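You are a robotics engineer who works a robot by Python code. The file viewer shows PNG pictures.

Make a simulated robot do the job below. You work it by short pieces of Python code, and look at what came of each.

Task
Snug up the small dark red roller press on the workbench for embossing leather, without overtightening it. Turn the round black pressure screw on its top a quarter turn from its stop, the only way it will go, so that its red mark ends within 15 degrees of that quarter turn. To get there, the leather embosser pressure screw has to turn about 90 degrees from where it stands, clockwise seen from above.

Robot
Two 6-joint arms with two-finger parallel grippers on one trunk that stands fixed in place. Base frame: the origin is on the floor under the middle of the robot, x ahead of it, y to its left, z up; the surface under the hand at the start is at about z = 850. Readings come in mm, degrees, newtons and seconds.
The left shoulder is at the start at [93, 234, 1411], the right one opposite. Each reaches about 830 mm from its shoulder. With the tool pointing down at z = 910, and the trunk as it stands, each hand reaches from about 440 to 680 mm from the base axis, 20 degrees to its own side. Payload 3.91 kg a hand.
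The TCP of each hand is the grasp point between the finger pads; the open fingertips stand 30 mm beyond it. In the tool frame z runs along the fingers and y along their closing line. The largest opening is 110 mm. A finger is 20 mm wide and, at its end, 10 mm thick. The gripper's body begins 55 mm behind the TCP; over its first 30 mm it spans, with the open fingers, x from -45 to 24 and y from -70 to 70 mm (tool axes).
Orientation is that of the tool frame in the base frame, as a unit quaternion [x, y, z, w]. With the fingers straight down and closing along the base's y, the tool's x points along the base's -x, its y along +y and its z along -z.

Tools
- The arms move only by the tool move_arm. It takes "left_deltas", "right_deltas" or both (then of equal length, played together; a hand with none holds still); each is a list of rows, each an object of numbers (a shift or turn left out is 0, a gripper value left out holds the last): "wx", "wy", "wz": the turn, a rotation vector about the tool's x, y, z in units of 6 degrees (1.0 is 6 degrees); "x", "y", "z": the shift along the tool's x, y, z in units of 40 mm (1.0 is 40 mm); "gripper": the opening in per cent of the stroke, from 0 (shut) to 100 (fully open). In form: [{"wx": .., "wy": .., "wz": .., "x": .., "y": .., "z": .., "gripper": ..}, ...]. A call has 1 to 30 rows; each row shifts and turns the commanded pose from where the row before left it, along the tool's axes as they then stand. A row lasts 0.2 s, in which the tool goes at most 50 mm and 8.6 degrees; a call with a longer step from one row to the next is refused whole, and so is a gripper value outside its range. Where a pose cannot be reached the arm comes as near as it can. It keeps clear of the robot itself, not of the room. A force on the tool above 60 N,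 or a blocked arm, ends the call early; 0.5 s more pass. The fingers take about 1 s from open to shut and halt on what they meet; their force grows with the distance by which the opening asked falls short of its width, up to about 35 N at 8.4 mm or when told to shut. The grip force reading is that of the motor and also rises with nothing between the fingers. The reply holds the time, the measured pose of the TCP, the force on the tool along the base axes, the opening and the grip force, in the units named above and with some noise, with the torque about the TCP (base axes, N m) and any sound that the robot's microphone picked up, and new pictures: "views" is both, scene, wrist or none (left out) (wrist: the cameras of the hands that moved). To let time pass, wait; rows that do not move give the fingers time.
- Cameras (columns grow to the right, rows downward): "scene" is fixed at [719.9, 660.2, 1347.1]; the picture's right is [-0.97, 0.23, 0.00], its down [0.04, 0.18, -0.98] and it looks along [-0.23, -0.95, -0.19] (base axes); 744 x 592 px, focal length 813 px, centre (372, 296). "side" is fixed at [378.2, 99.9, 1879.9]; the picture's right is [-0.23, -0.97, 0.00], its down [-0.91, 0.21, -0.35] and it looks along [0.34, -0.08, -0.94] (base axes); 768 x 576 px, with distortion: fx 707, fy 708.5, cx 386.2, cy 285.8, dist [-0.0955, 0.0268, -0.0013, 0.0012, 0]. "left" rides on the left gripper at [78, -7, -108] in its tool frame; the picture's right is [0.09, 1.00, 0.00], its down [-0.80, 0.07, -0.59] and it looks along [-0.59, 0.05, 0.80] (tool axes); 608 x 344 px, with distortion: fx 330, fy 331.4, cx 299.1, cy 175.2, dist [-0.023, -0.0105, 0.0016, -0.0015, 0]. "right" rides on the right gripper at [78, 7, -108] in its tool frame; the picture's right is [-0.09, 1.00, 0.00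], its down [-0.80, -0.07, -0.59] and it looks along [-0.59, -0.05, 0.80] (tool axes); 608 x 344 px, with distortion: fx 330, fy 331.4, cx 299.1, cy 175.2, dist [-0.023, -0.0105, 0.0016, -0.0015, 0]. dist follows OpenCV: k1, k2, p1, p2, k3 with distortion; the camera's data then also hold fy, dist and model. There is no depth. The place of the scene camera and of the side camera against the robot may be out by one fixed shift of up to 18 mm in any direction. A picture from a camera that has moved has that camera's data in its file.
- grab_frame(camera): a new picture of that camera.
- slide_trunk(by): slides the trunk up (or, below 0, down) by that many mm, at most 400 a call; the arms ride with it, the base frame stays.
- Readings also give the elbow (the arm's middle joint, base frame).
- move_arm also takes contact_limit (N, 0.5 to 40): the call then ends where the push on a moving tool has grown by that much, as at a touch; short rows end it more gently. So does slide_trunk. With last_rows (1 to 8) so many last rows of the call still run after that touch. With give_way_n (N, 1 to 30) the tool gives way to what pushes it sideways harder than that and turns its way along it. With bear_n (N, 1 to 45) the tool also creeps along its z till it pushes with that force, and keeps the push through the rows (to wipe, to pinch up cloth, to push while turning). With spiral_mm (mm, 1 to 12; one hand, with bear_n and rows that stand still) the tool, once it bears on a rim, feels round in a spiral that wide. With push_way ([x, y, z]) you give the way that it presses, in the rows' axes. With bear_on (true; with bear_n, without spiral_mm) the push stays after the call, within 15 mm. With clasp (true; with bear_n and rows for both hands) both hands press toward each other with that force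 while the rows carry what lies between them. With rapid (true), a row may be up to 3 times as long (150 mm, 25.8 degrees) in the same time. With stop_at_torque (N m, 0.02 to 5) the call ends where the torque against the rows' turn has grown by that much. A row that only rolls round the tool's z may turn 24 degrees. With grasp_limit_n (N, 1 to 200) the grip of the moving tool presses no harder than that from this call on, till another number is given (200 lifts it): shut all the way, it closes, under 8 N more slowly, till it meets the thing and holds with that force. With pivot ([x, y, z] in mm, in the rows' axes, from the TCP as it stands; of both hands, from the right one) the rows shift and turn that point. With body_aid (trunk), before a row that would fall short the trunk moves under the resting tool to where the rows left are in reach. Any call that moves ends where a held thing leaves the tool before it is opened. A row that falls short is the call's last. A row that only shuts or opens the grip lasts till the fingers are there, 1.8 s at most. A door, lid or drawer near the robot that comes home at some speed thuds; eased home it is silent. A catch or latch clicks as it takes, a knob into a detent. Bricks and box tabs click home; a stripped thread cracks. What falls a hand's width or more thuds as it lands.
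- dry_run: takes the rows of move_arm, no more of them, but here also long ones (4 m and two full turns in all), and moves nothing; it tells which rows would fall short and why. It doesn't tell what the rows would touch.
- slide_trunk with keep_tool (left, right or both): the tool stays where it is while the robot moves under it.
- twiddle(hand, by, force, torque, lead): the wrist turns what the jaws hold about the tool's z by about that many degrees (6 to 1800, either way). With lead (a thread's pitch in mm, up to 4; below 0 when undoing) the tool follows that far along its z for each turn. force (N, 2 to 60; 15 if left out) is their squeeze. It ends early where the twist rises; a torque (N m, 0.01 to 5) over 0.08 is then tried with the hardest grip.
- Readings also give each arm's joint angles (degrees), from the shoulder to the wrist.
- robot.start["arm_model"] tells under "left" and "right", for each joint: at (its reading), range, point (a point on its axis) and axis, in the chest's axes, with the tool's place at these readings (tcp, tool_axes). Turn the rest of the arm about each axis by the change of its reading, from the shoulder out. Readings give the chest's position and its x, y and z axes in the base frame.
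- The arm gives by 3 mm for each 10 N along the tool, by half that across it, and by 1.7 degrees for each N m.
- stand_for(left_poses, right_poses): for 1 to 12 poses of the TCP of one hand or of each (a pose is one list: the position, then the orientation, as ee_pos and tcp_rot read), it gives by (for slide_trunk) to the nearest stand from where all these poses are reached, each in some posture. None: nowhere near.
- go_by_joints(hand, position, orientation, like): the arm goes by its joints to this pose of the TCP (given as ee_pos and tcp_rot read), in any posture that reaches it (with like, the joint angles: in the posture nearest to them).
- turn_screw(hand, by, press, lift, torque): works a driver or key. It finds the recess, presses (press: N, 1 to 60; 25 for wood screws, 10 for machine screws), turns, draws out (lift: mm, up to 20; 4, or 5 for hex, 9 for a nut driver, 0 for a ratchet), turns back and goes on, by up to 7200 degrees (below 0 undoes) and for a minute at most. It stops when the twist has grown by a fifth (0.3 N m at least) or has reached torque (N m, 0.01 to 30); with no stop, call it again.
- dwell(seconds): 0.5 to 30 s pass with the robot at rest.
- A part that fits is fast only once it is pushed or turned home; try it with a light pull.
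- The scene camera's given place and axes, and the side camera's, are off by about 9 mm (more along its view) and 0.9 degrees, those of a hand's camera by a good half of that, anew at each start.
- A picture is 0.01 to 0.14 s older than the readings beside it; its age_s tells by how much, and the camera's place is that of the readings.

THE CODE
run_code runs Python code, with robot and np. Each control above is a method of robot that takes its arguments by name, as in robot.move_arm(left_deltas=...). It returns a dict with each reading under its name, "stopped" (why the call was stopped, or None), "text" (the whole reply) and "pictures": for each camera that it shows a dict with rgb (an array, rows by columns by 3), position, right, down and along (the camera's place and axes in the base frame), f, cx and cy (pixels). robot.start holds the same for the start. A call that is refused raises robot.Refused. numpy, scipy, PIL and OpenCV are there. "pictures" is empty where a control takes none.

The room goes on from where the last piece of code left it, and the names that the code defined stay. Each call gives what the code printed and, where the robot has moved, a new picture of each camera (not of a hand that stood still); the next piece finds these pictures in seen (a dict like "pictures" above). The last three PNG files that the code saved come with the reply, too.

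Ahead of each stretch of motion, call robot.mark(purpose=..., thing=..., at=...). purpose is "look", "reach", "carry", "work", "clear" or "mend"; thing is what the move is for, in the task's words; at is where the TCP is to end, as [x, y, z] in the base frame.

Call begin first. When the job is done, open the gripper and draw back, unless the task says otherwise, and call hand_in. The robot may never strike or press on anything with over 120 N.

Request:
begin()

```text
The code runs in /workdir/runs/start0.
clock: 0.0
left_ee_pos: [641.6, 235.1, 1116.2]
left_tcp_rot: [0.0, 1.0, 0.0, 0.0]
left_wrist_force: [0.4, -0.4, -0.7]
left_moment: [-0.01, -0.02, -0.04]
left_opening: 110.1
left_gripper_force: 0.0
left_joint angles: [48.7, 11.4, 0.0, 69.0, 13.9, -116.2, 8.5]
left_elbow: [369.6, 268.6, 1196.5]
right_ee_pos: [642.3, -234.6, 1116.7]
right_tcp_rot: [-0.001, 1.0, 0.0, 0.001]
right_wrist_force: [0.2, 0.2, -0.7]
right_moment: [0.0, 0.02, 0.02]
right_opening: 110.0
right_gripper_force: 0.1
right_joint angles: [48.7, 11.5, 0.0, 69.0, 13.9, -116.2, 8.5]
right_elbow: [368.4, -267.8, 1199.7]
trunk travel left (down, up): [-900.0, 40.0]
chest position: [7.6, -0.3, 1404.4]
chest axes: [[1.0, 0.0, -0.0054], [0.0, 1.0, 0.0], [0.0054, 0.0, 1.0]]
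at 0 s; pictures: scene, right, left, side
```

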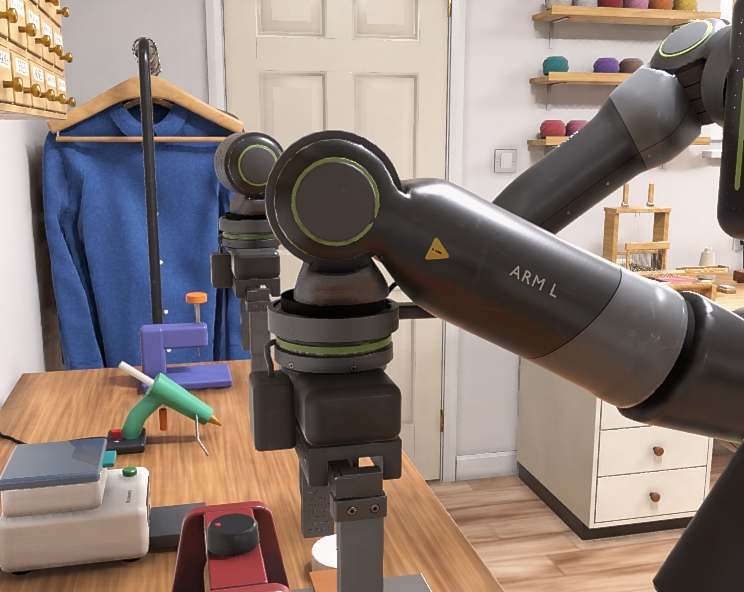

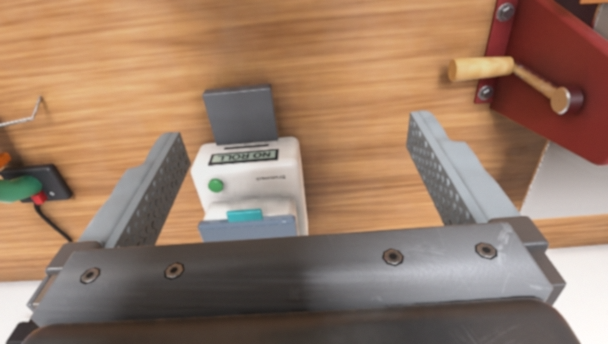

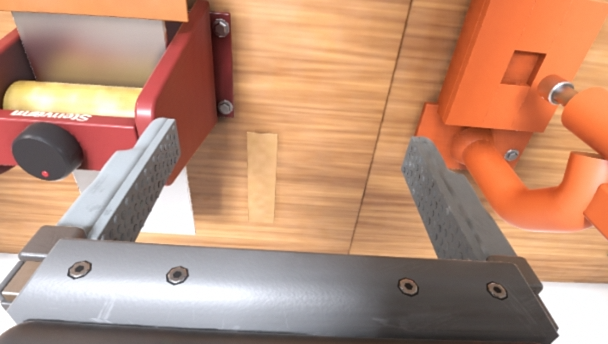

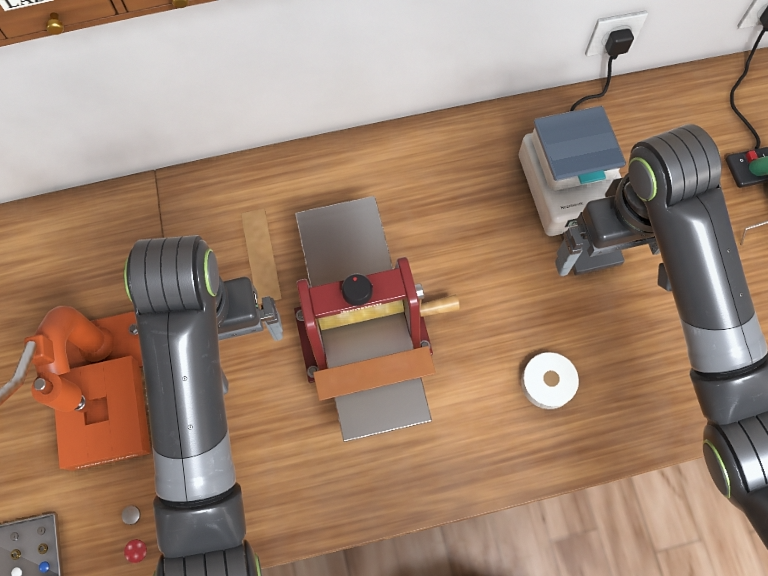

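```python
from PIL import Image
import cv2
P=robot.start['pictures']
for k,v in P.items():
    print(k,{a:b for a,b in v.items() if a!='rgb'})
def crop(p,box,s,name):
    im=Image.fromarray(np.array(p['rgb']).astype(np.uint8)).crop(box)
    im=im.resize((im.width*s,im.height*s),Image.BICUBIC); im.save(name)
crop(P['side'],(320,255,400,325),10,'a.png')
crop(P['scene'],(190,495,280,575),10,'b.png')
crop(P['left'],(0,105,110,195),8,'c.png')
print(robot.start['arm_model'])
```

```text
scene {'position': array([ 719.9,  660.2, 1347.1]), 'right': array([-0.9721,  0.2347,  0.    ]), 'down': array([ 0.0446,  0.1845, -0.9818]), 'along': array([-0.2304, -0.9544, -0.1899]), 'f': 812.6, 'cx': 372.0, 'cy': 296.0, 'age_s': 0.107}
right {'position': array([ 566.5, -226.9, 1225.4]), 'right': array([8.800e-02, 9.961e-01, 4.000e-04]), 'down': array([ 0.8011, -0.071 ,  0.5943]), 'along': array([ 0.592 , -0.052 , -0.8042]), 'f': 330.0, 'cx': 299.1, 'cy': 175.2, 'fy': 331.4, 'dist': array([-0.023 , -0.0105,  0.0016, -0.0015,  0.    ]), 'model': 'radial', 'age_s': 0.026}
left {'position': array([ 563.1,  228.8, 1222.9]), 'right': array([-8.620e-02,  9.962e-01,  6.000e-04]), 'down': array([0.8015, 0.0689, 0.594 ]), 'along': array([ 0.5917,  0.0516, -0.8044]), 'f': 330.0, 'cx': 299.1, 'cy': 175.2, 'fy': 331.4, 'dist': array([-0.023 , -0.0105,  0.0016, -0.0015,  0.    ]), 'model': 'radial', 'age_s': 0.022}
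side {'position': array([ 378.2,   99.9, 1879.9]), 'right': array([-0.2278, -0.9737,  0.    ]), 'down': array([-0.9134,  0.2137, -0.3465]), 'along': array([ 0.3374, -0.0789, -0.9381]), 'f': 707.0, 'cx': 386.2, 'cy': 285.8, 'fy': 708.5, 'dist': array([-0.0955,  0.0268, -0.0013,  0.0012,  0.    ]), 'model': 'radial', 'age_s': 0.106}
{'left': {'at': [48.69, 11.45, 0.0, 69.0, 13.85, -116.2, 8.47], 'range': [[-66.0, 170.0], [-23.0, 147.0], [0.0, 0.0], [2.0, 144.0], [-164.0, 164.0], [-115.0, 115.0], [-172.0, 172.0]], 'point': [[72.4, 165.0, 0.6], [85.4, 233.5, 6.4], [164.5, 245.6, -61.6], [362.3, 269.9, -205.5], [453.6, 261.1, -181.0], [627.6, 234.9, -92.0], [628.2, 234.9, -147.0]], 'axis': [[0.0013, -0.9689, -0.2474], [0.6561, -0.1858, 0.7314], [0.0, 0.0, 0.0], [-0.0366, -0.9759, -0.2152], [-0.8826, 0.1325, -0.451], [-0.1477, -0.989, -0.0016], [-0.0106, 0.0, 0.9999]], 'slides': [False, False, False, False, False, False, False], 'tcp': [629.7, 234.9, -282.0], 'tool_axes': [[-0.9999, 0.0003, -0.0106], [0.0003, 1.0, 0.0], [0.0106, 0.0, -0.9999]]}, 'right': {'at': [48.74, 11.45, 0.0, 68.99, 13.85, -116.21, 8.45], 'range': [[-66.0, 170.0], [-23.0, 147.0], [0.0, 0.0], [2.0, 144.0], [-164.0, 164.0], [-115.0, 115.0], [-172.0, 172.0]], 'point': [[72.4, -165.0, 0.6], [85.4, -233.5, 6.4], [164.6, -245.6, -61.5], [362.5, -269.9, -205.3], [453.8, -261.0, -180.7], [627.8, -234.9, -91.7], [628.4, -234.9, -146.7]], 'axis': [[-0.0013, -0.9689, 0.2474], [-0.6555, -0.186, -0.7319], [0.0, 0.0, 0.0], [0.0365, -0.9759, 0.2153], [0.8824, 0.1326, 0.4514], [0.1477, -0.989, 0.0017], [0.0111, -0.0001, -0.9999]], 'slides': [False, False, False, False, False, False, False], 'tcp': [629.9, -234.9, -281.7], 'tool_axes': [[-0.9999, -0.0008, -0.0111], [-0.0008, 1.0, -0.0001], [0.0111, -0.0001, -0.9999]]}}
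at 0 s; pictures: a.png, b.png, c.png
```

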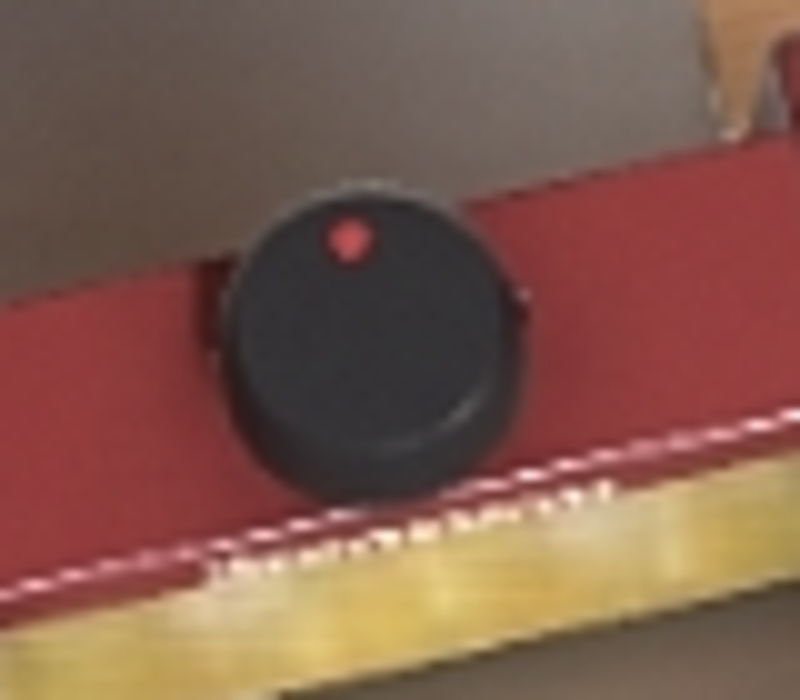

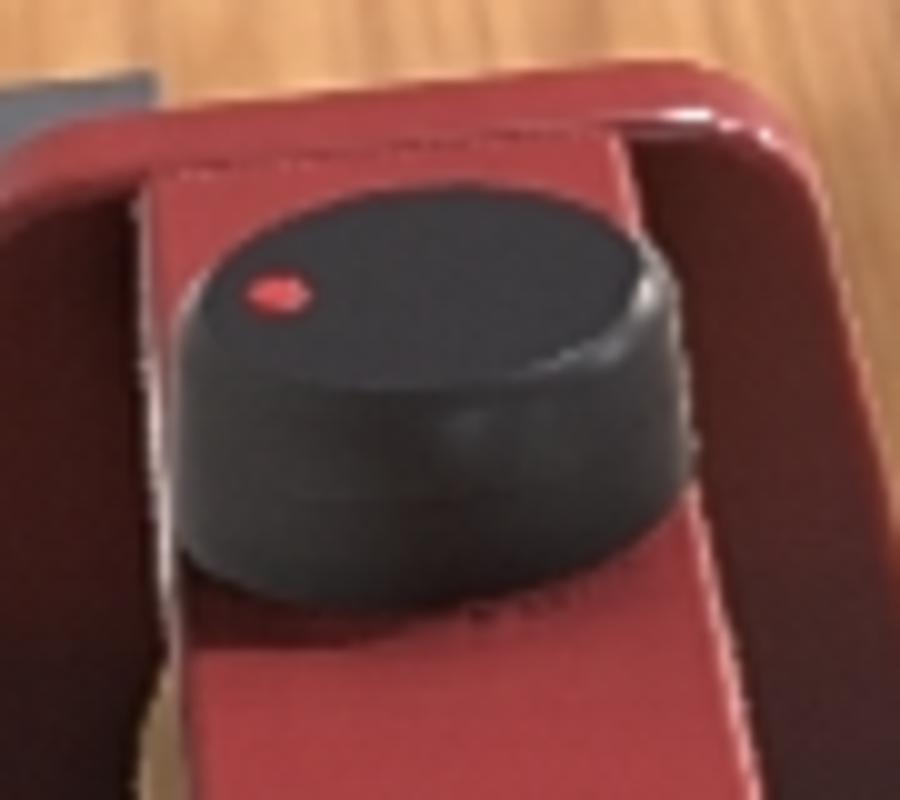

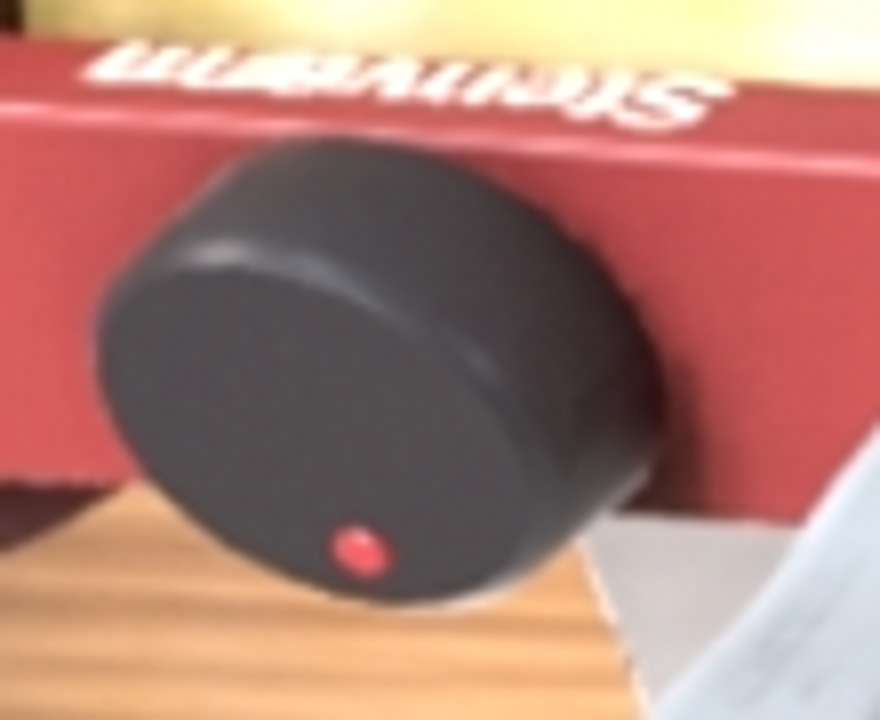

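```python
def ray(p,u,v):
    K=np.array([[p['f'],0,p['cx']],[0,p.get('fy',p['f']),p['cy']],[0,0,1.]])
    d=np.array(p.get('dist',np.zeros(5)),float)
    x,y=cv2.undistortPoints(np.array([[[u,v]]],float),K,d)[0,0]
    r=x*np.array(p['right'])+y*np.array(p['down'])+np.array(p['along'])
    return np.array(p['position'],float),r/np.linalg.norm(r)
def proj(p,X):
    X=np.atleast_2d(X)-np.array(p['position'])
    Xc=np.stack([X@p['right'],X@p['down'],X@p['along']],1)
    K=np.array([[p['f'],0,p['cx']],[0,p.get('fy',p['f']),p['cy']],[0,0,1.]])
    d=np.array(p.get('dist',np.zeros(5)),float)
    return cv2.projectPoints(Xc,np.zeros(3),np.zeros(3),K,d)[0][:,0]
def tri(rs):
    A=0;b=0
    for o,r in rs:
        M=np.eye(3)-np.outer(r,r);A=A+M;b=b+M@o
    X=np.linalg.solve(A,b)
    return X,[round(float(np.linalg.norm(np.cross(X-o,r))),1) for o,r in rs]
def onz(p,u,v,z):
    o,r=ray(p,u,v);return o+r*(z-o[2])/r[2]
sd=lambda u,v:ray(P['side'],320+u/10-.5,255+v/10-.5)
sc=lambda u,v:ray(P['scene'],190+u/10-.5,495+v/10-.5)
lf=lambda u,v:ray(P['left'],0+u/8-.5,105+v/8-.5)
for n,rs in dict(dot=[sd(349,240),sc(279,294),lf(361,551)],ctr=[sd(366,320),sc(425,288),lf(320,428)]).items():
    print(n,tri(rs))
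    for i,j in [(0,1),(0,2),(1,2)]: print('  ',i,j,tri([rs[i],rs[j]]))
crop(P['side'],(270,180,480,450),4,'a.png')
crop(P['scene'],(150,470,330,592),5,'b.png')
crop(P['left'],(0,0,304,250),3,'c.png')
```

```text
dot (array([ 698.45370835,   69.96300935, 1053.38072843]), [5.2, 3.5, 5.8])
   0 1 (array([ 696.65642536,   66.32618136, 1054.13832686]), [2.8, 2.8])
   0 2 (array([ 701.39257869,   68.48185555, 1045.61584636]), [4.6, 4.6])
   1 2 (array([ 698.37272617,   78.5418462 , 1059.04507523]), [2.5, 2.5])
ctr (array([ 687.50203687,   70.00126376, 1052.42694992]), [4.8, 3.7, 5.8])
   0 1 (array([ 685.74869195,   66.52133031, 1053.54319788]), [2.6, 2.6])
   0 2 (array([ 690.7079405 ,   68.24269367, 1043.80021835]), [4.1, 4.1])
   1 2 (array([ 687.35945509,   78.86748331, 1058.33108597]), [2.6, 2.6])
at 0 s; pictures: a.png, b.png, c.png
```

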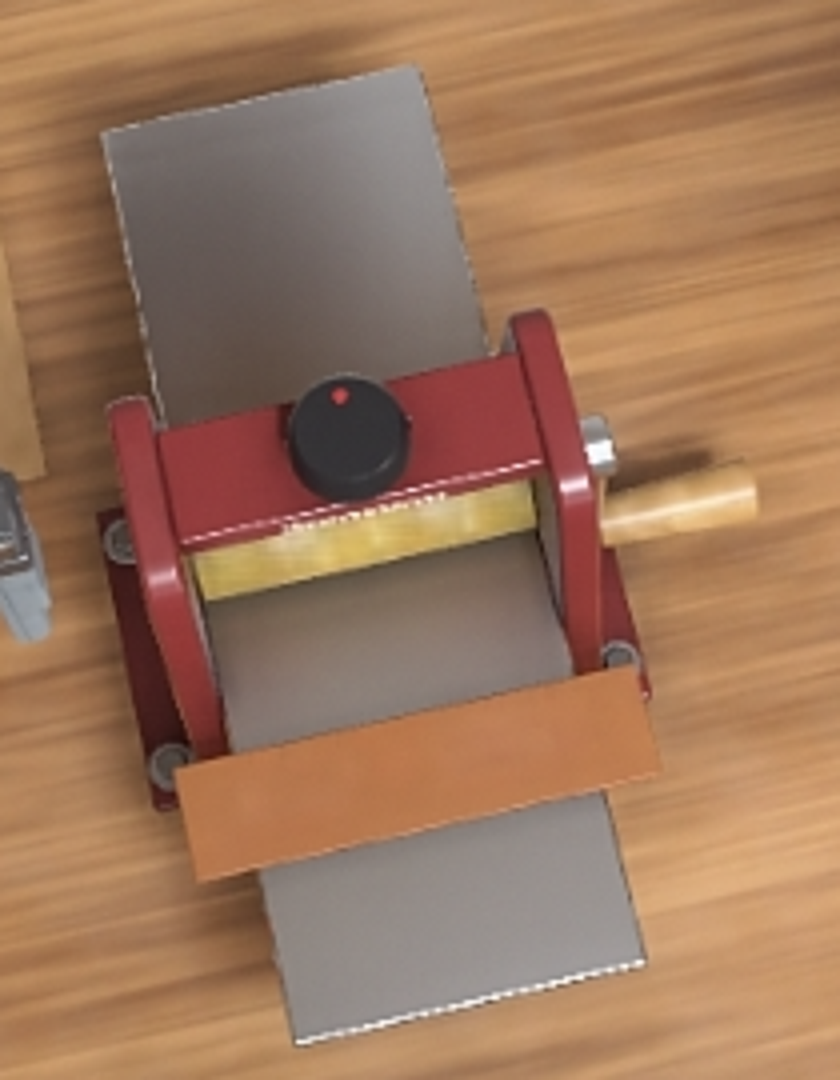

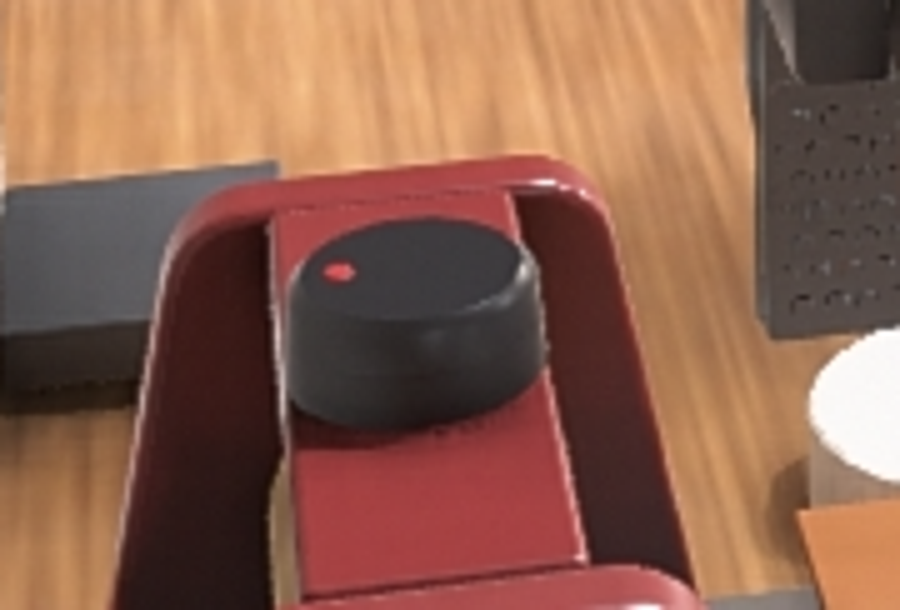

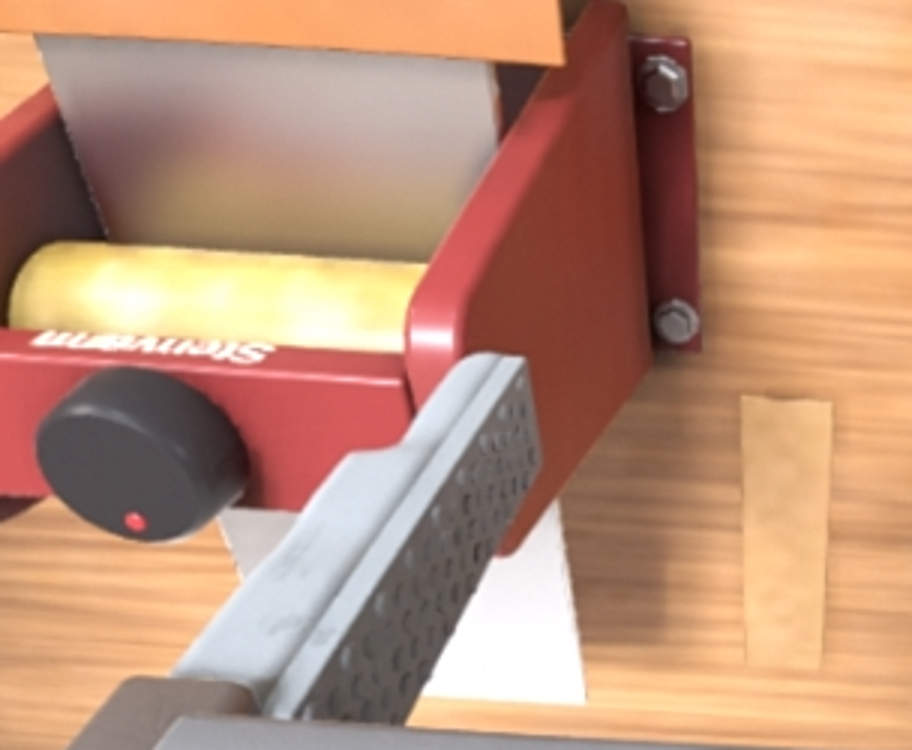

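```python
from scipy.spatial.transform import Rotation as Rot
R0=Rot.from_quat([0,1,0,0])
def Ryaw(a): return R0*Rot.from_rotvec([0,0,np.radians(a)])   # a>0: clockwise from above
def rows_between(p0,Ra,p1,Rb,n,g0=None,g1=None,ease=True):
    p0=np.array(p0,float);p1=np.array(p1,float)
    rv=(Ra.inv()*Rb).as_rotvec(); rows=[];pp=p0;Rp=Ra
    for i in range(1,n+1):
        t=i/n; s=(3*t*t-2*t**3) if ease else t
        p=p0+(p1-p0)*s; R=Ra*Rot.from_rotvec(rv*s)
        d=Rp.inv().apply(p-pp)/40; w=np.degrees((Rp.inv()*R).as_rotvec())/6
        r=dict(x=d[0],y=d[1],z=d[2],wx=w[0],wy=w[1],wz=w[2]); r={k:float(v) for k,v in r.items()}
        if g1 is not None: r['gripper']=float(g1 if g0 is None else g0+(g1-g0)*t)
        rows.append(r);pp=p;Rp=R
    return rows
p0=np.array(robot.start['left_ee_pos'])
for a in (0,-45,-90):
    rows=rows_between(p0,R0,[687,70,1112],Ryaw(a),8,ease=False)+rows_between([687,70,1112],Ryaw(a),[687,70,1067],Ryaw(a),3)+rows_between([687,70,1067],Ryaw(a),[687,70,1067],Ryaw(a+90),12,ease=False)+rows_between([687,70,1067],Ryaw(a+90),[687,70,1125],Ryaw(a+90),3)
    print(a,robot.dry_run(left_deltas=rows)['text'])
crop(P['left'],(100,100,220,220),8,'a.png')
crop(P['left'],(380,115,500,235),8,'b.png')
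crop(P['left'],(0,0,608,344),2,'c.png')
```

```text
0 every row is in reach
-45 every row is in reach
-90 every row is in reach
at 0 s; pictures: scene, side, a.png, b.png, c.png
```

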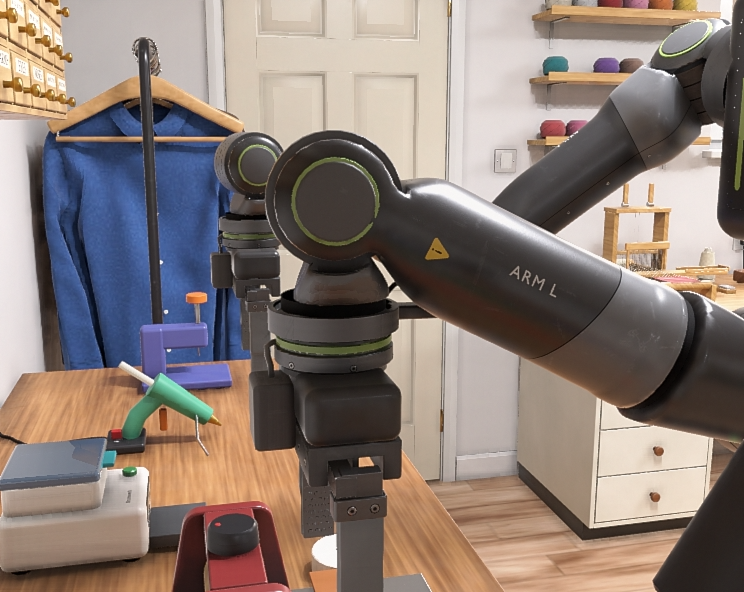

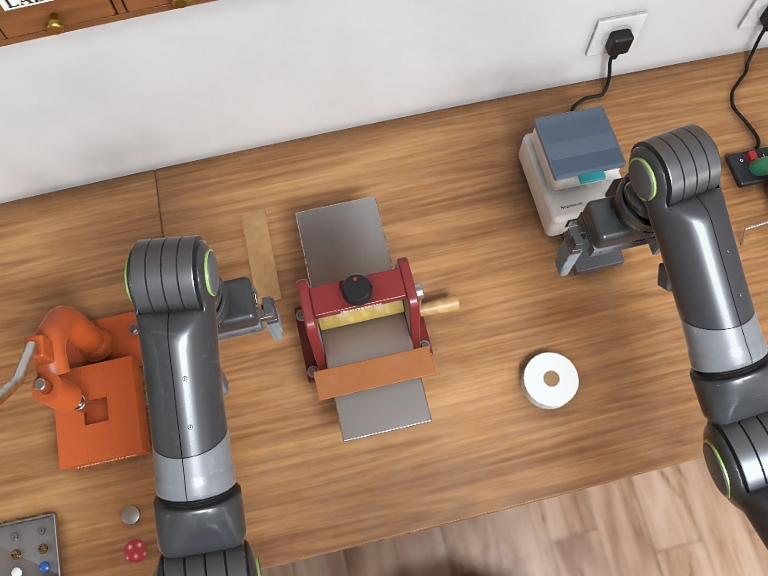

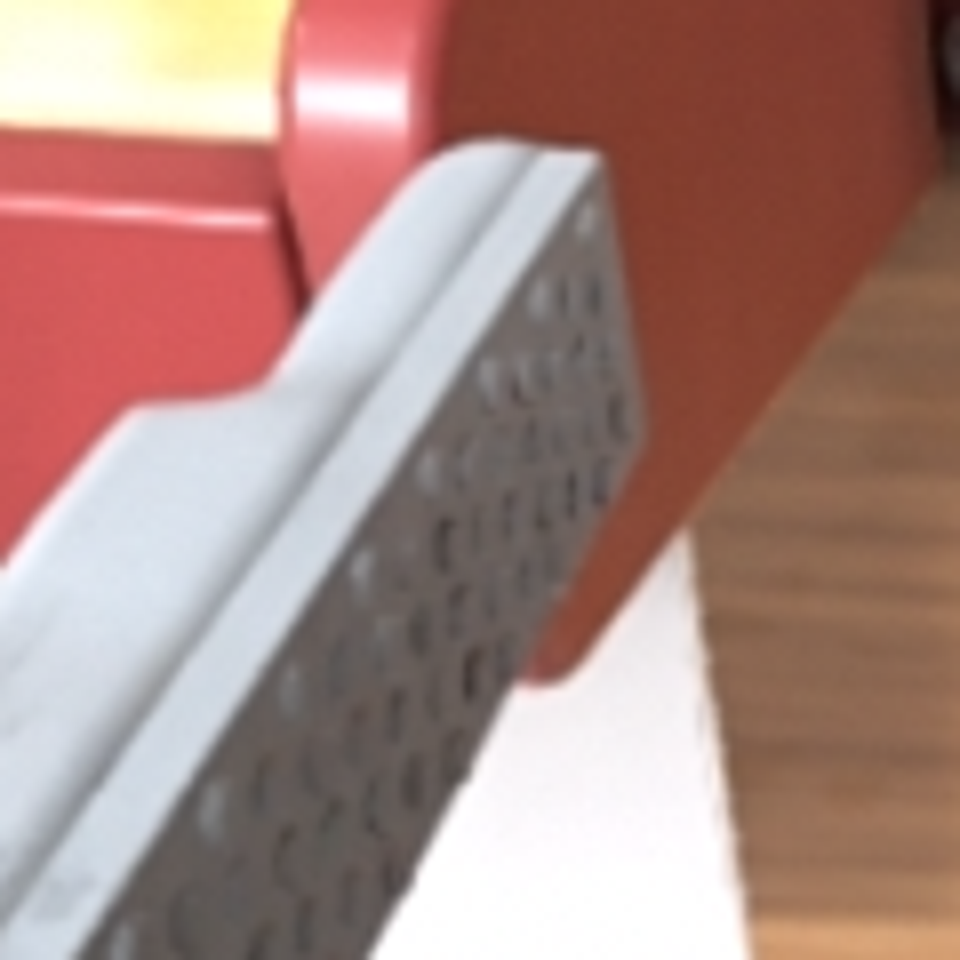

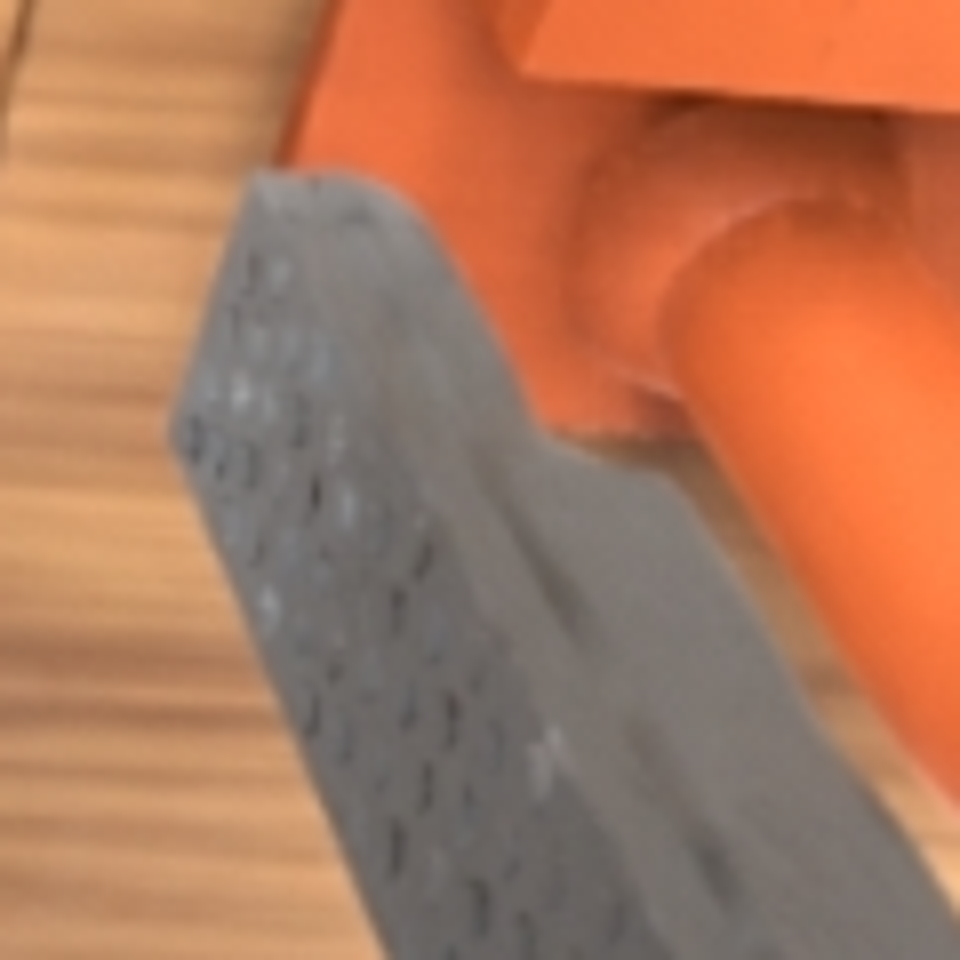

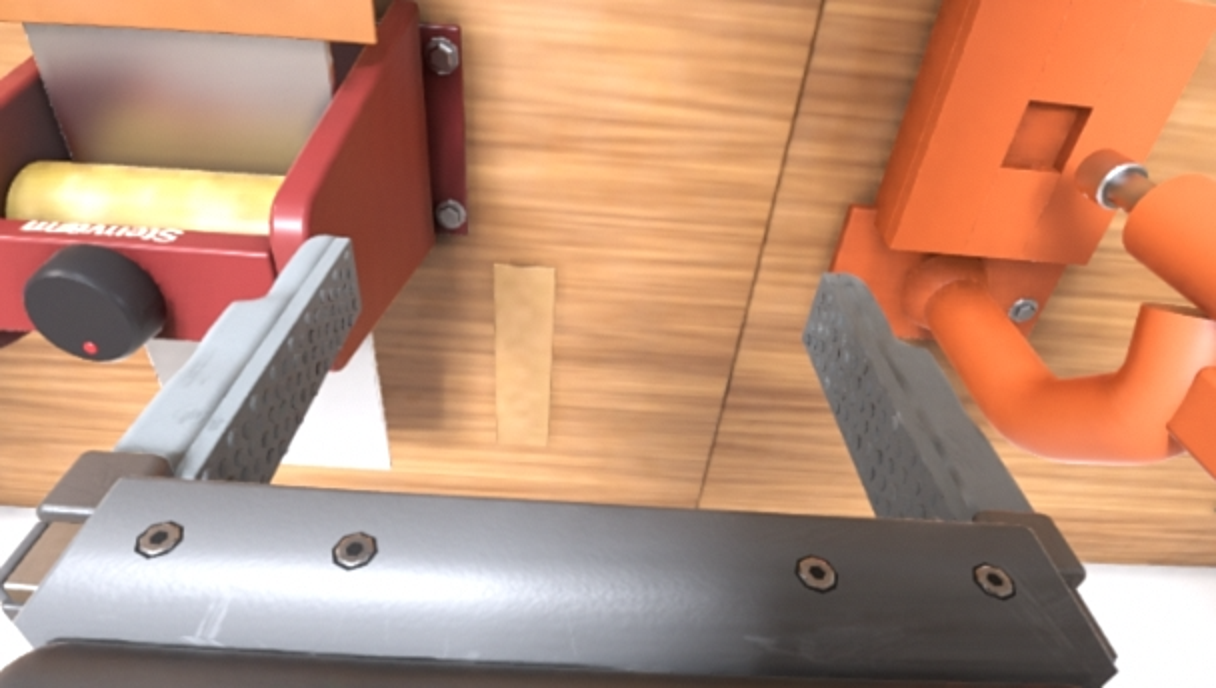

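```python
Rs=Rot.from_quat(robot.start['left_tcp_rot'])
tips=np.array([[10,-55,30],[-10,-55,30],[10,55,30],[-10,55,30.]])
print(proj(P['left'],p0+Rs.apply(tips)))
print([(175.4,119.0),(181,154.4),(411.9,136.5),(401,169)])
p1=np.array([687,70,1106.]);a1=-45
robot.mark(purpose='reach',thing='round black pressure screw',at=[687,70,1067])
r1=robot.move_arm(left_deltas=rows_between(p0,R0,p1,Ryaw(a1),9,100,58),views='both')
print(r1['text'])
```

```text
[[177.94711356 109.14600139]
 [183.21473805 147.08920911]
 [416.70473748 127.91925063]
 [405.05921872 163.19736396]]
[(175.4, 119.0), (181, 154.4), (411.9, 136.5), (401, 169)]
clock: 3.0
left_ee_pos: [684.5, 70.7, 1106.5]
left_tcp_rot: [-0.382, 0.924, -0.002, -0.001]
left_wrist_force: [-0.3, 1.1, 0.2]
left_moment: [0.0, -0.01, -0.01]
left_opening: 63.9
left_gripper_force: 0.0
left_joint angles: [63.7, -4.1, 0.0, 40.8, 6.0, -101.2, 62.7]
left_elbow: [403.1, 158.0, 1262.8]
right_ee_pos: [642.0, -234.8, 1116.3]
right_tcp_rot: [-0.001, 1.0, 0.0, 0.001]
right_wrist_force: [-0.4, -0.9, 0.4]
right_moment: [-0.02, 0.02, 0.04]
right_opening: 110.0
right_gripper_force: 0.1
right_joint angles: [48.8, 11.5, 0.0, 69.0, 13.9, -116.3, 8.4]
right_elbow: [370.3, -269.7, 1196.6]
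left joints allow a turn about the tool's z of: [230.0, -110.0]
trunk travel left (down, up): [-900.0, 40.0]
chest position: [7.6, 0.6, 1405.3]
chest axes: [[1.0, 0.0, -0.0056], [0.0, 1.0, 0.0006], [0.0056, -0.0006, 1.0]]
at 3 s; pictures: scene, left, side
```

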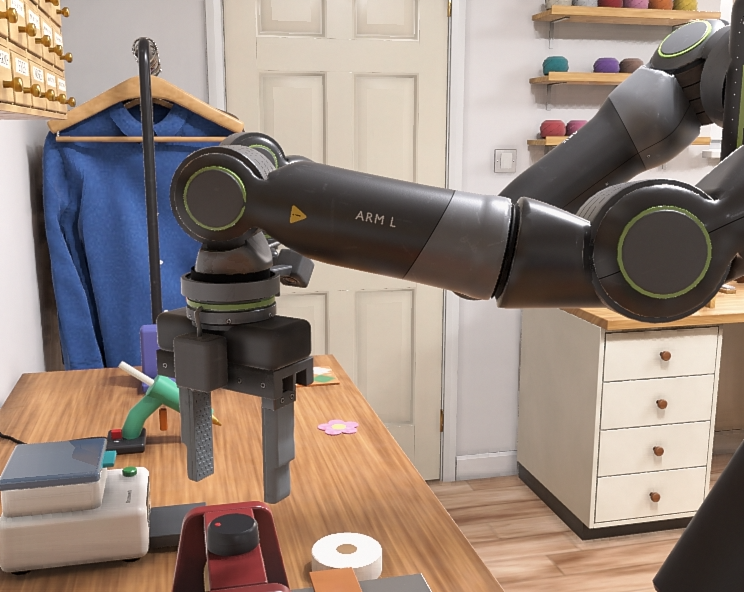

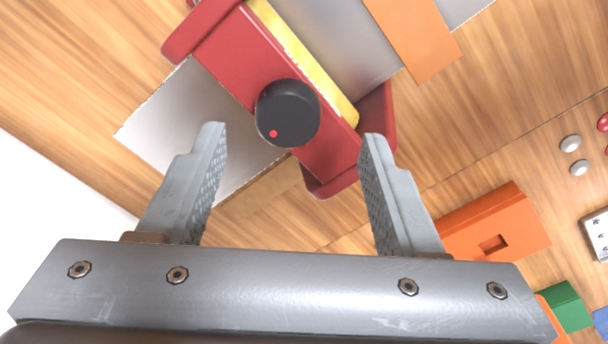

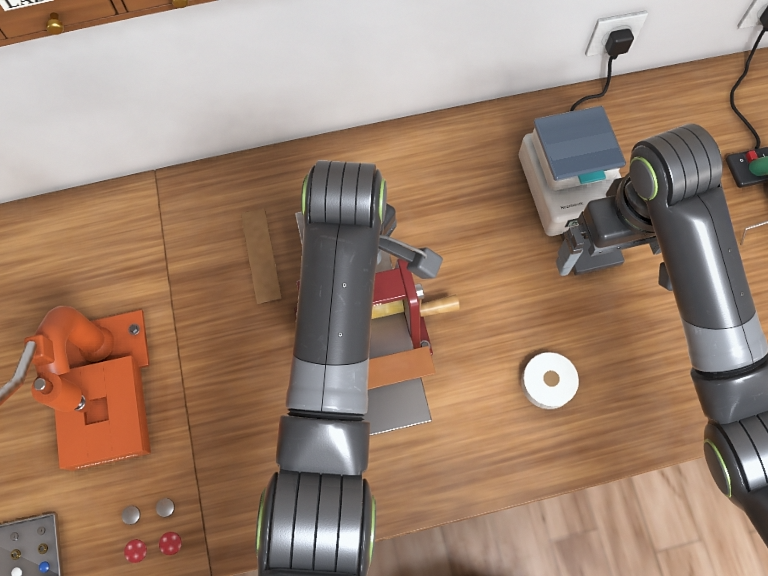

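```python
Q=dict(seen)
print({a:b for a,b in Q['left'].items() if a!='rgb'})
crop(Q['left'],(245,70,335,160),10,'a.png')
crop(Q['left'],(190,110,400,190),6,'b.png')
crop(Q['scene'],(175,450,305,570),8,'c.png')
```

```text
{'position': array([ 633.7,   11.7, 1214.5]), 'right': array([-0.7669,  0.6418, -0.0026]), 'down': array([0.5158, 0.6187, 0.5926]), 'along': array([ 0.3819,  0.4531, -0.8055]), 'f': 330.0, 'cx': 299.1, 'cy': 175.2, 'fy': 331.4, 'dist': array([-0.023 , -0.0105,  0.0016, -0.0015,  0.    ]), 'model': 'radial', 'age_s': 0.022}
at 3 s; pictures: a.png, b.png, c.png
```

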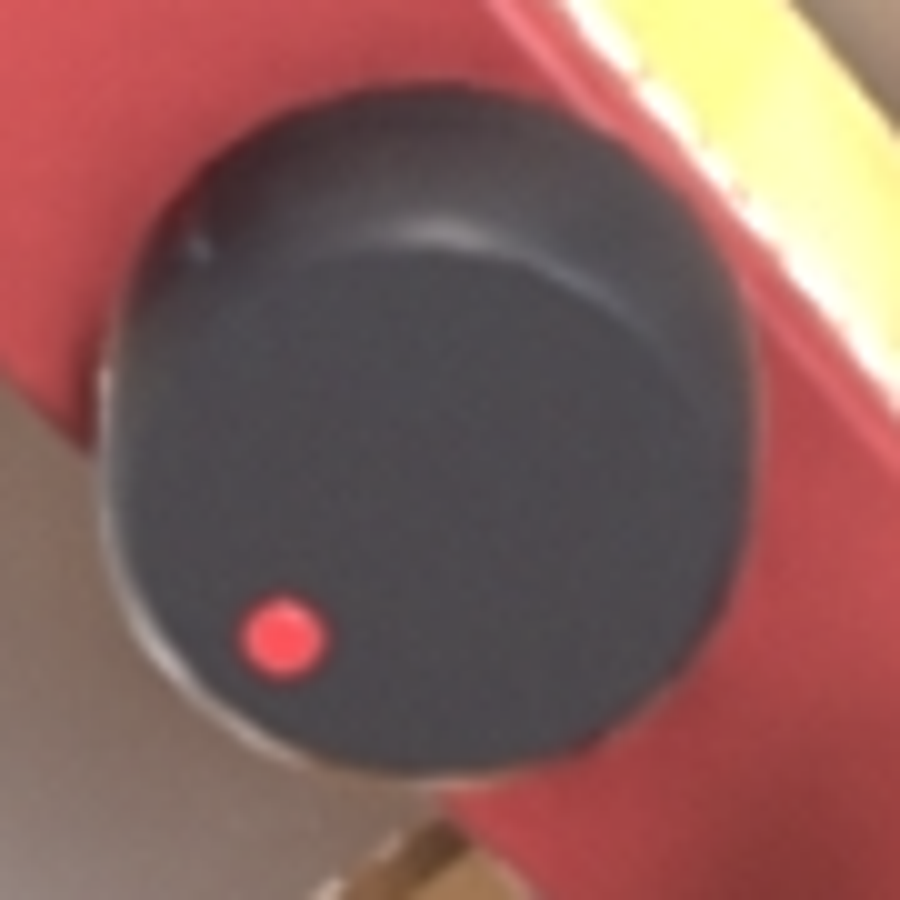

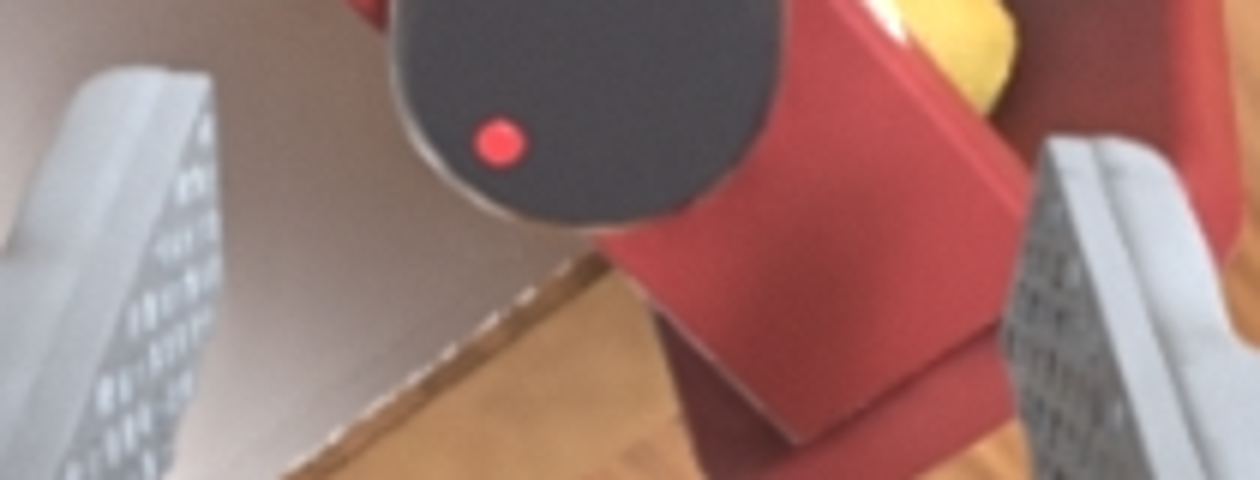

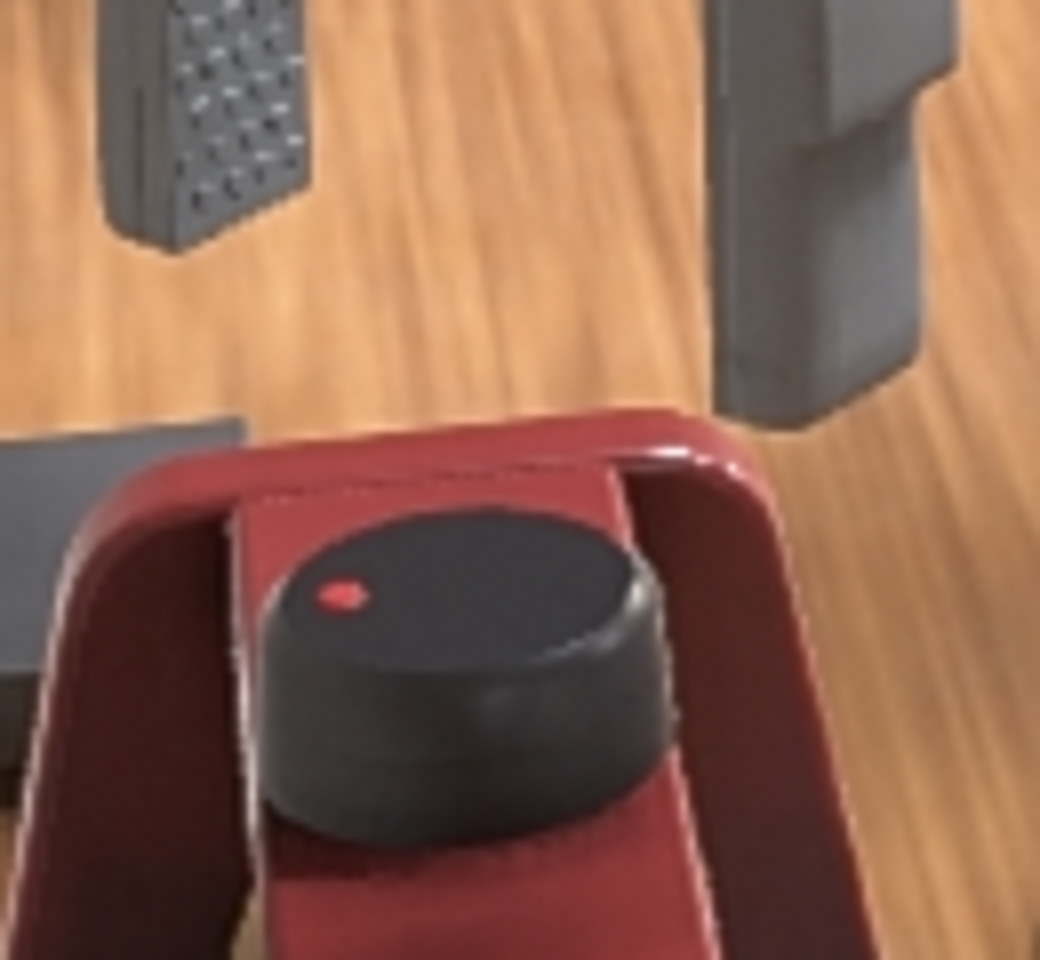

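```python
from scipy.optimize import least_squares
def corr(p,c):
    q=dict(p);B=np.stack([p['right'],p['down'],p['along']],1)
    q['position']=np.array(p['position'])+B@c[:3]
    B2=B@Rot.from_rotvec(np.radians(c[3:6])).as_matrix()
    q['right'],q['down'],q['along']=B2.T
    return q
pq=np.array(r1['left_ee_pos']);Rq=Rot.from_quat(r1['left_tcp_rot'])
def px(x0,y0,s,l): return np.array([(x0+u/s-.5,y0+v/s-.5) for u,v in l])
def res(x,show=False):
    cl,cs,cd=x[0:6],x[6:12],x[12:18];C=x[18:21];D=x[21:24];tz=30+x[24];hw=10+x[25];B1=x[26:29];go=x[29]
    L0=corr(P['left'],cl);L1=corr(Q['left'],cl);S=corr(P['scene'],cs);Sd=corr(P['side'],cd)
    T=lambda o:np.array([[hw,-o-go,tz],[-hw,-o-go,tz],[hw,o+go,tz],[-hw,o+go,tz]])
    e=[]
    e.append(proj(L0,p0+Rs.apply(T(55)))-(np.array([(175.4,119.0),(181,154.4),(411.9,136.5),(401,169)])-.5))
    e.append(proj(L1,pq+Rq.apply(T(31.95)))-px(190,110,6,[(211,74),(224,285),(1048,137),(1000,340)]))
    e.append(proj(S,pq+Rq.apply(T(31.95)[[0,1,3]]))-px(175,450,8,[(312,186),(178,253),(715,412)]))
    e.append(proj(L0,[C,D])-px(0,105,8,[(320,428),(361,551)]))
    e.append(proj(L1,[C,D])-px(245,70,10,[(425,515),(284,637)]))
    e.append(proj(S,[C,D])-px(190,495,10,[(425,288),(279,294)]))
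    e.append(proj(Sd,[C,D])-px(320,255,10,[(366,320),(349,240)]))
    if show:
        for a in e: print(a.round(1).tolist())
    pri=np.r_[cl[:3]/3.5,cl[3:]/.4,cs[:3]/8,cs[3:]/.6,cd[:3]/8,cd[3:]/.6,x[24]/1.5,x[25]/1,B1,go/.7]
    return np.r_[np.concatenate([a.ravel() for a in e])/1.0,pri]
x0=np.zeros(30);x0[18:21]=[687,70,1052];x0[21:24]=[698,70,1052]
s=least_squares(res,x0);res(s.x,True);X=s.x
print(X.round(2));print(np.sqrt(np.diag(np.linalg.inv(s.jac.T@s.jac)))[18:26].round(2))
C=X[18:21];D=X[21:24]
print('C',C,'tool',Rq.inv().apply(C-pq),'mark',np.degrees(np.arctan2(*(D-C)[[1,0]])))
def overlay(p,box,sx,name,C,r=18.5,h=19):
    im=np.array(Image.fromarray(np.array(p['rgb']).astype(np.uint8)).crop(box).resize(((box[2]-box[0])*sx,(box[3]-box[1])*sx),Image.BICUBIC))
    t=np.linspace(0,2*np.pi,60)
    for dz,col in((0,(0,255,0)),(-h,(0,255,255))):
        uv=(proj(p,C+np.stack([r*np.cos(t),r*np.sin(t),dz+0*t],1))+.5-np.array(box[:2]))*sx
        cv2.polylines(im,[uv.astype(np.int32)],True,col,1)
    Image.fromarray(im).save(name)
overlay(corr(Q['left'],X[:6]),(245,70,335,160),8,'a.png',C)
overlay(corr(Q['scene'],X[6:12]),(190,495,280,575),8,'b.png',C)
overlay(corr(P['left'],X[:6]),(0,105,110,195),8,'c.png',C)
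```

```text
[[0.2, 0.9], [-0.1, 0.9], [0.1, 1.5], [0.2, 1.9]]
[[0.3, -1.6], [-0.2, -1.8], [-0.5, -0.9], [-0.2, -1.3]]
[[0.4, -0.4], [0.1, 0.0], [-0.6, -0.1]]
[[-0.1, 0.9], [-0.0, 0.3]]
[[0.4, -0.4], [0.2, -0.3]]
[[0.1, 0.4], [0.0, 0.1]]
[[0.2, 0.2], [-0.2, -0.2]]
[ 1.98000e+00 -3.85000e+00 -4.19000e+00 -5.00000e-02 -2.00000e-02
  1.00000e-02 -2.21000e+00  5.57000e+00 -7.60000e-01 -3.60000e-01
  1.30000e-01  1.00000e-02 -1.92000e+00 -1.21000e+00 -2.30000e-01
  1.10000e-01 -1.70000e-01 -0.00000e+00  6.89690e+02  7.04700e+01
  1.04585e+03  7.00820e+02  7.06500e+01  1.04707e+03 -1.00000e-02
 -2.60000e-01  0.00000e+00  0.00000e+00  0.00000e+00  9.30000e-01]
[0.5  0.57 1.58 0.51 0.57 1.58 1.38 0.2 ]
C [ 689.69264805   70.47057255 1045.84891472] tool [-3.71953703 -3.65134612 60.64984   ] mark 0.9271596665129299
at 3 s; pictures: a.png, b.png, c.png
```

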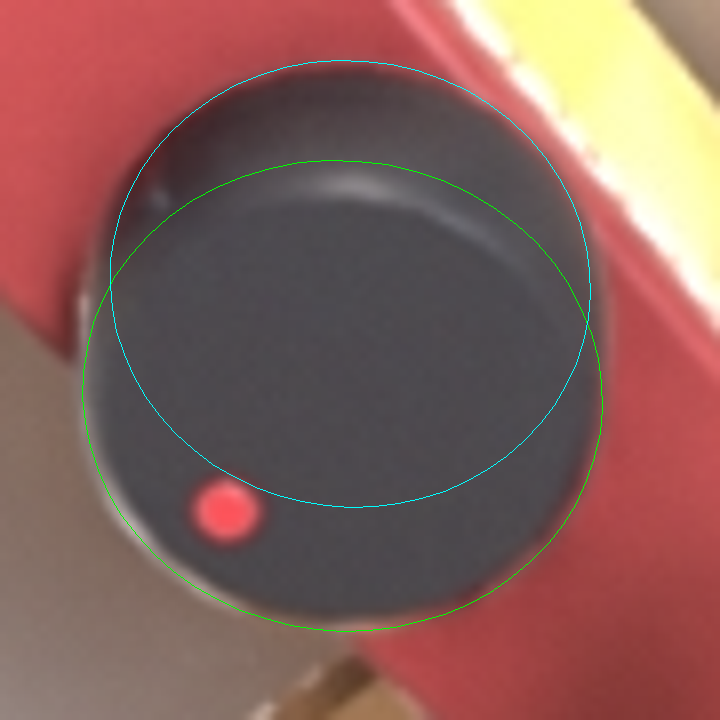

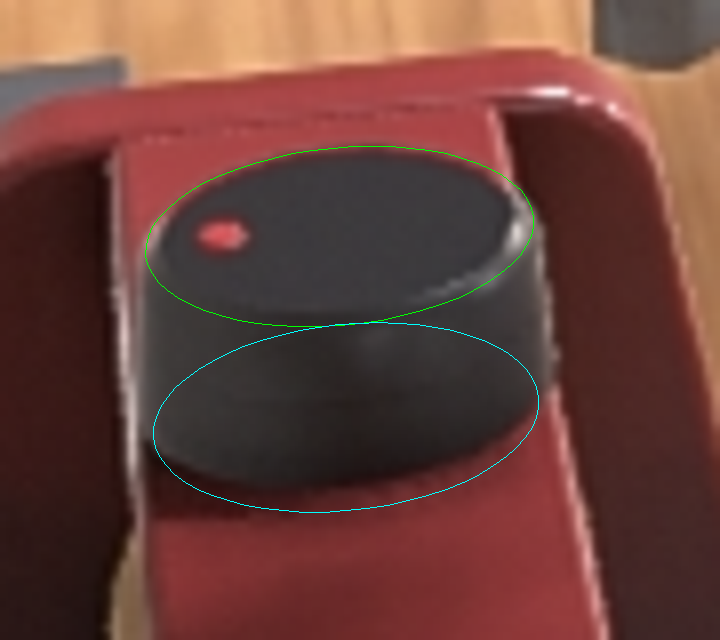

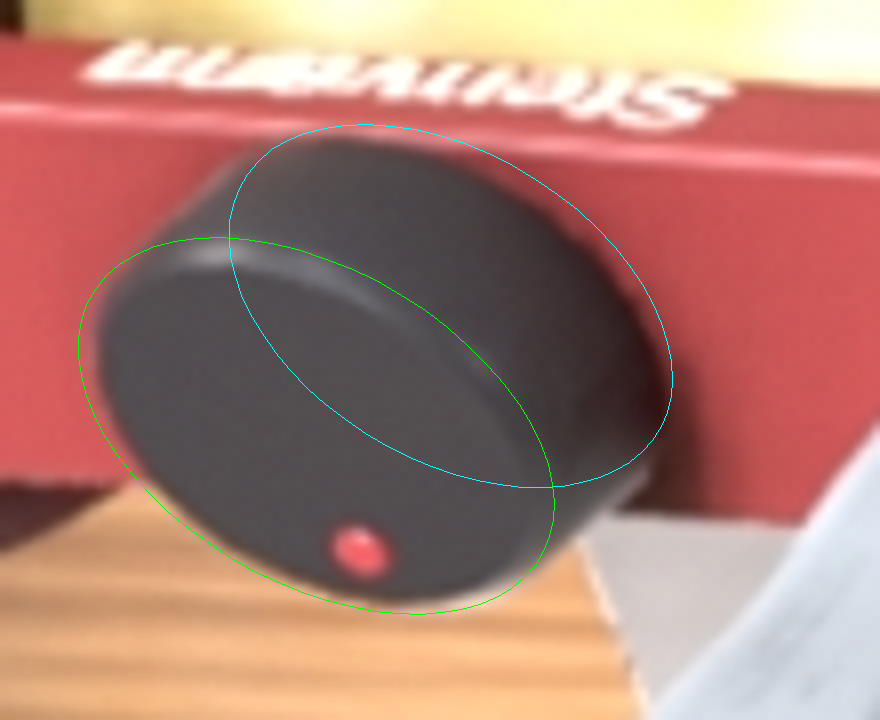

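```python
pg=np.array([689.5,70.5,1063.5])
robot.mark(purpose='reach',thing='round black pressure screw',at=pg.tolist())
r2=robot.move_arm(left_deltas=rows_between(pq,Ryaw(a1),pg,Ryaw(a1),6,ease=False),contact_limit=6,views='both')
print(r2['text'])
G=r2['pictures']
overlay(corr(G['left'],X[:6]),(190,90,400,230),5,'a.png',C,19,16)
overlay(corr(G['scene'],X[6:12]),(175,470,305,590),8,'b.png',C,19,16)
```

```text
clock: 5.9
left_ee_pos: [690.8, 68.8, 1064.8]
left_tcp_rot: [-0.382, 0.924, -0.001, -0.002]
left_wrist_force: [1.2, 0.0, 0.2]
left_moment: [0.01, -0.04, -0.03]
left_opening: 63.9
left_gripper_force: 0.0
left_joint angles: [65.2, -4.2, 0.0, 29.5, 6.2, -91.4, 62.0]
left_elbow: [403.3, 155.2, 1273.4]
right_ee_pos: [642.0, -234.9, 1116.3]
right_tcp_rot: [-0.001, 1.0, 0.0, 0.001]
right_wrist_force: [0.3, 0.8, 0.1]
right_moment: [0.02, 0.0, -0.02]
right_opening: 110.0
right_gripper_force: 0.1
right_joint angles: [48.8, 11.5, 0.0, 69.0, 13.9, -116.3, 8.4]
right_elbow: [370.3, -269.7, 1196.6]
left joints allow a turn about the tool's z of: [230.0, -110.0]
trunk travel left (down, up): [-900.0, 40.0]
chest position: [7.6, 0.5, 1405.3]
chest axes: [[1.0, 0.0, -0.0056], [0.0, 1.0, 0.0007], [0.0056, -0.0007, 1.0]]
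at 6 s; pictures: scene, left, side, a.png, b.png
```

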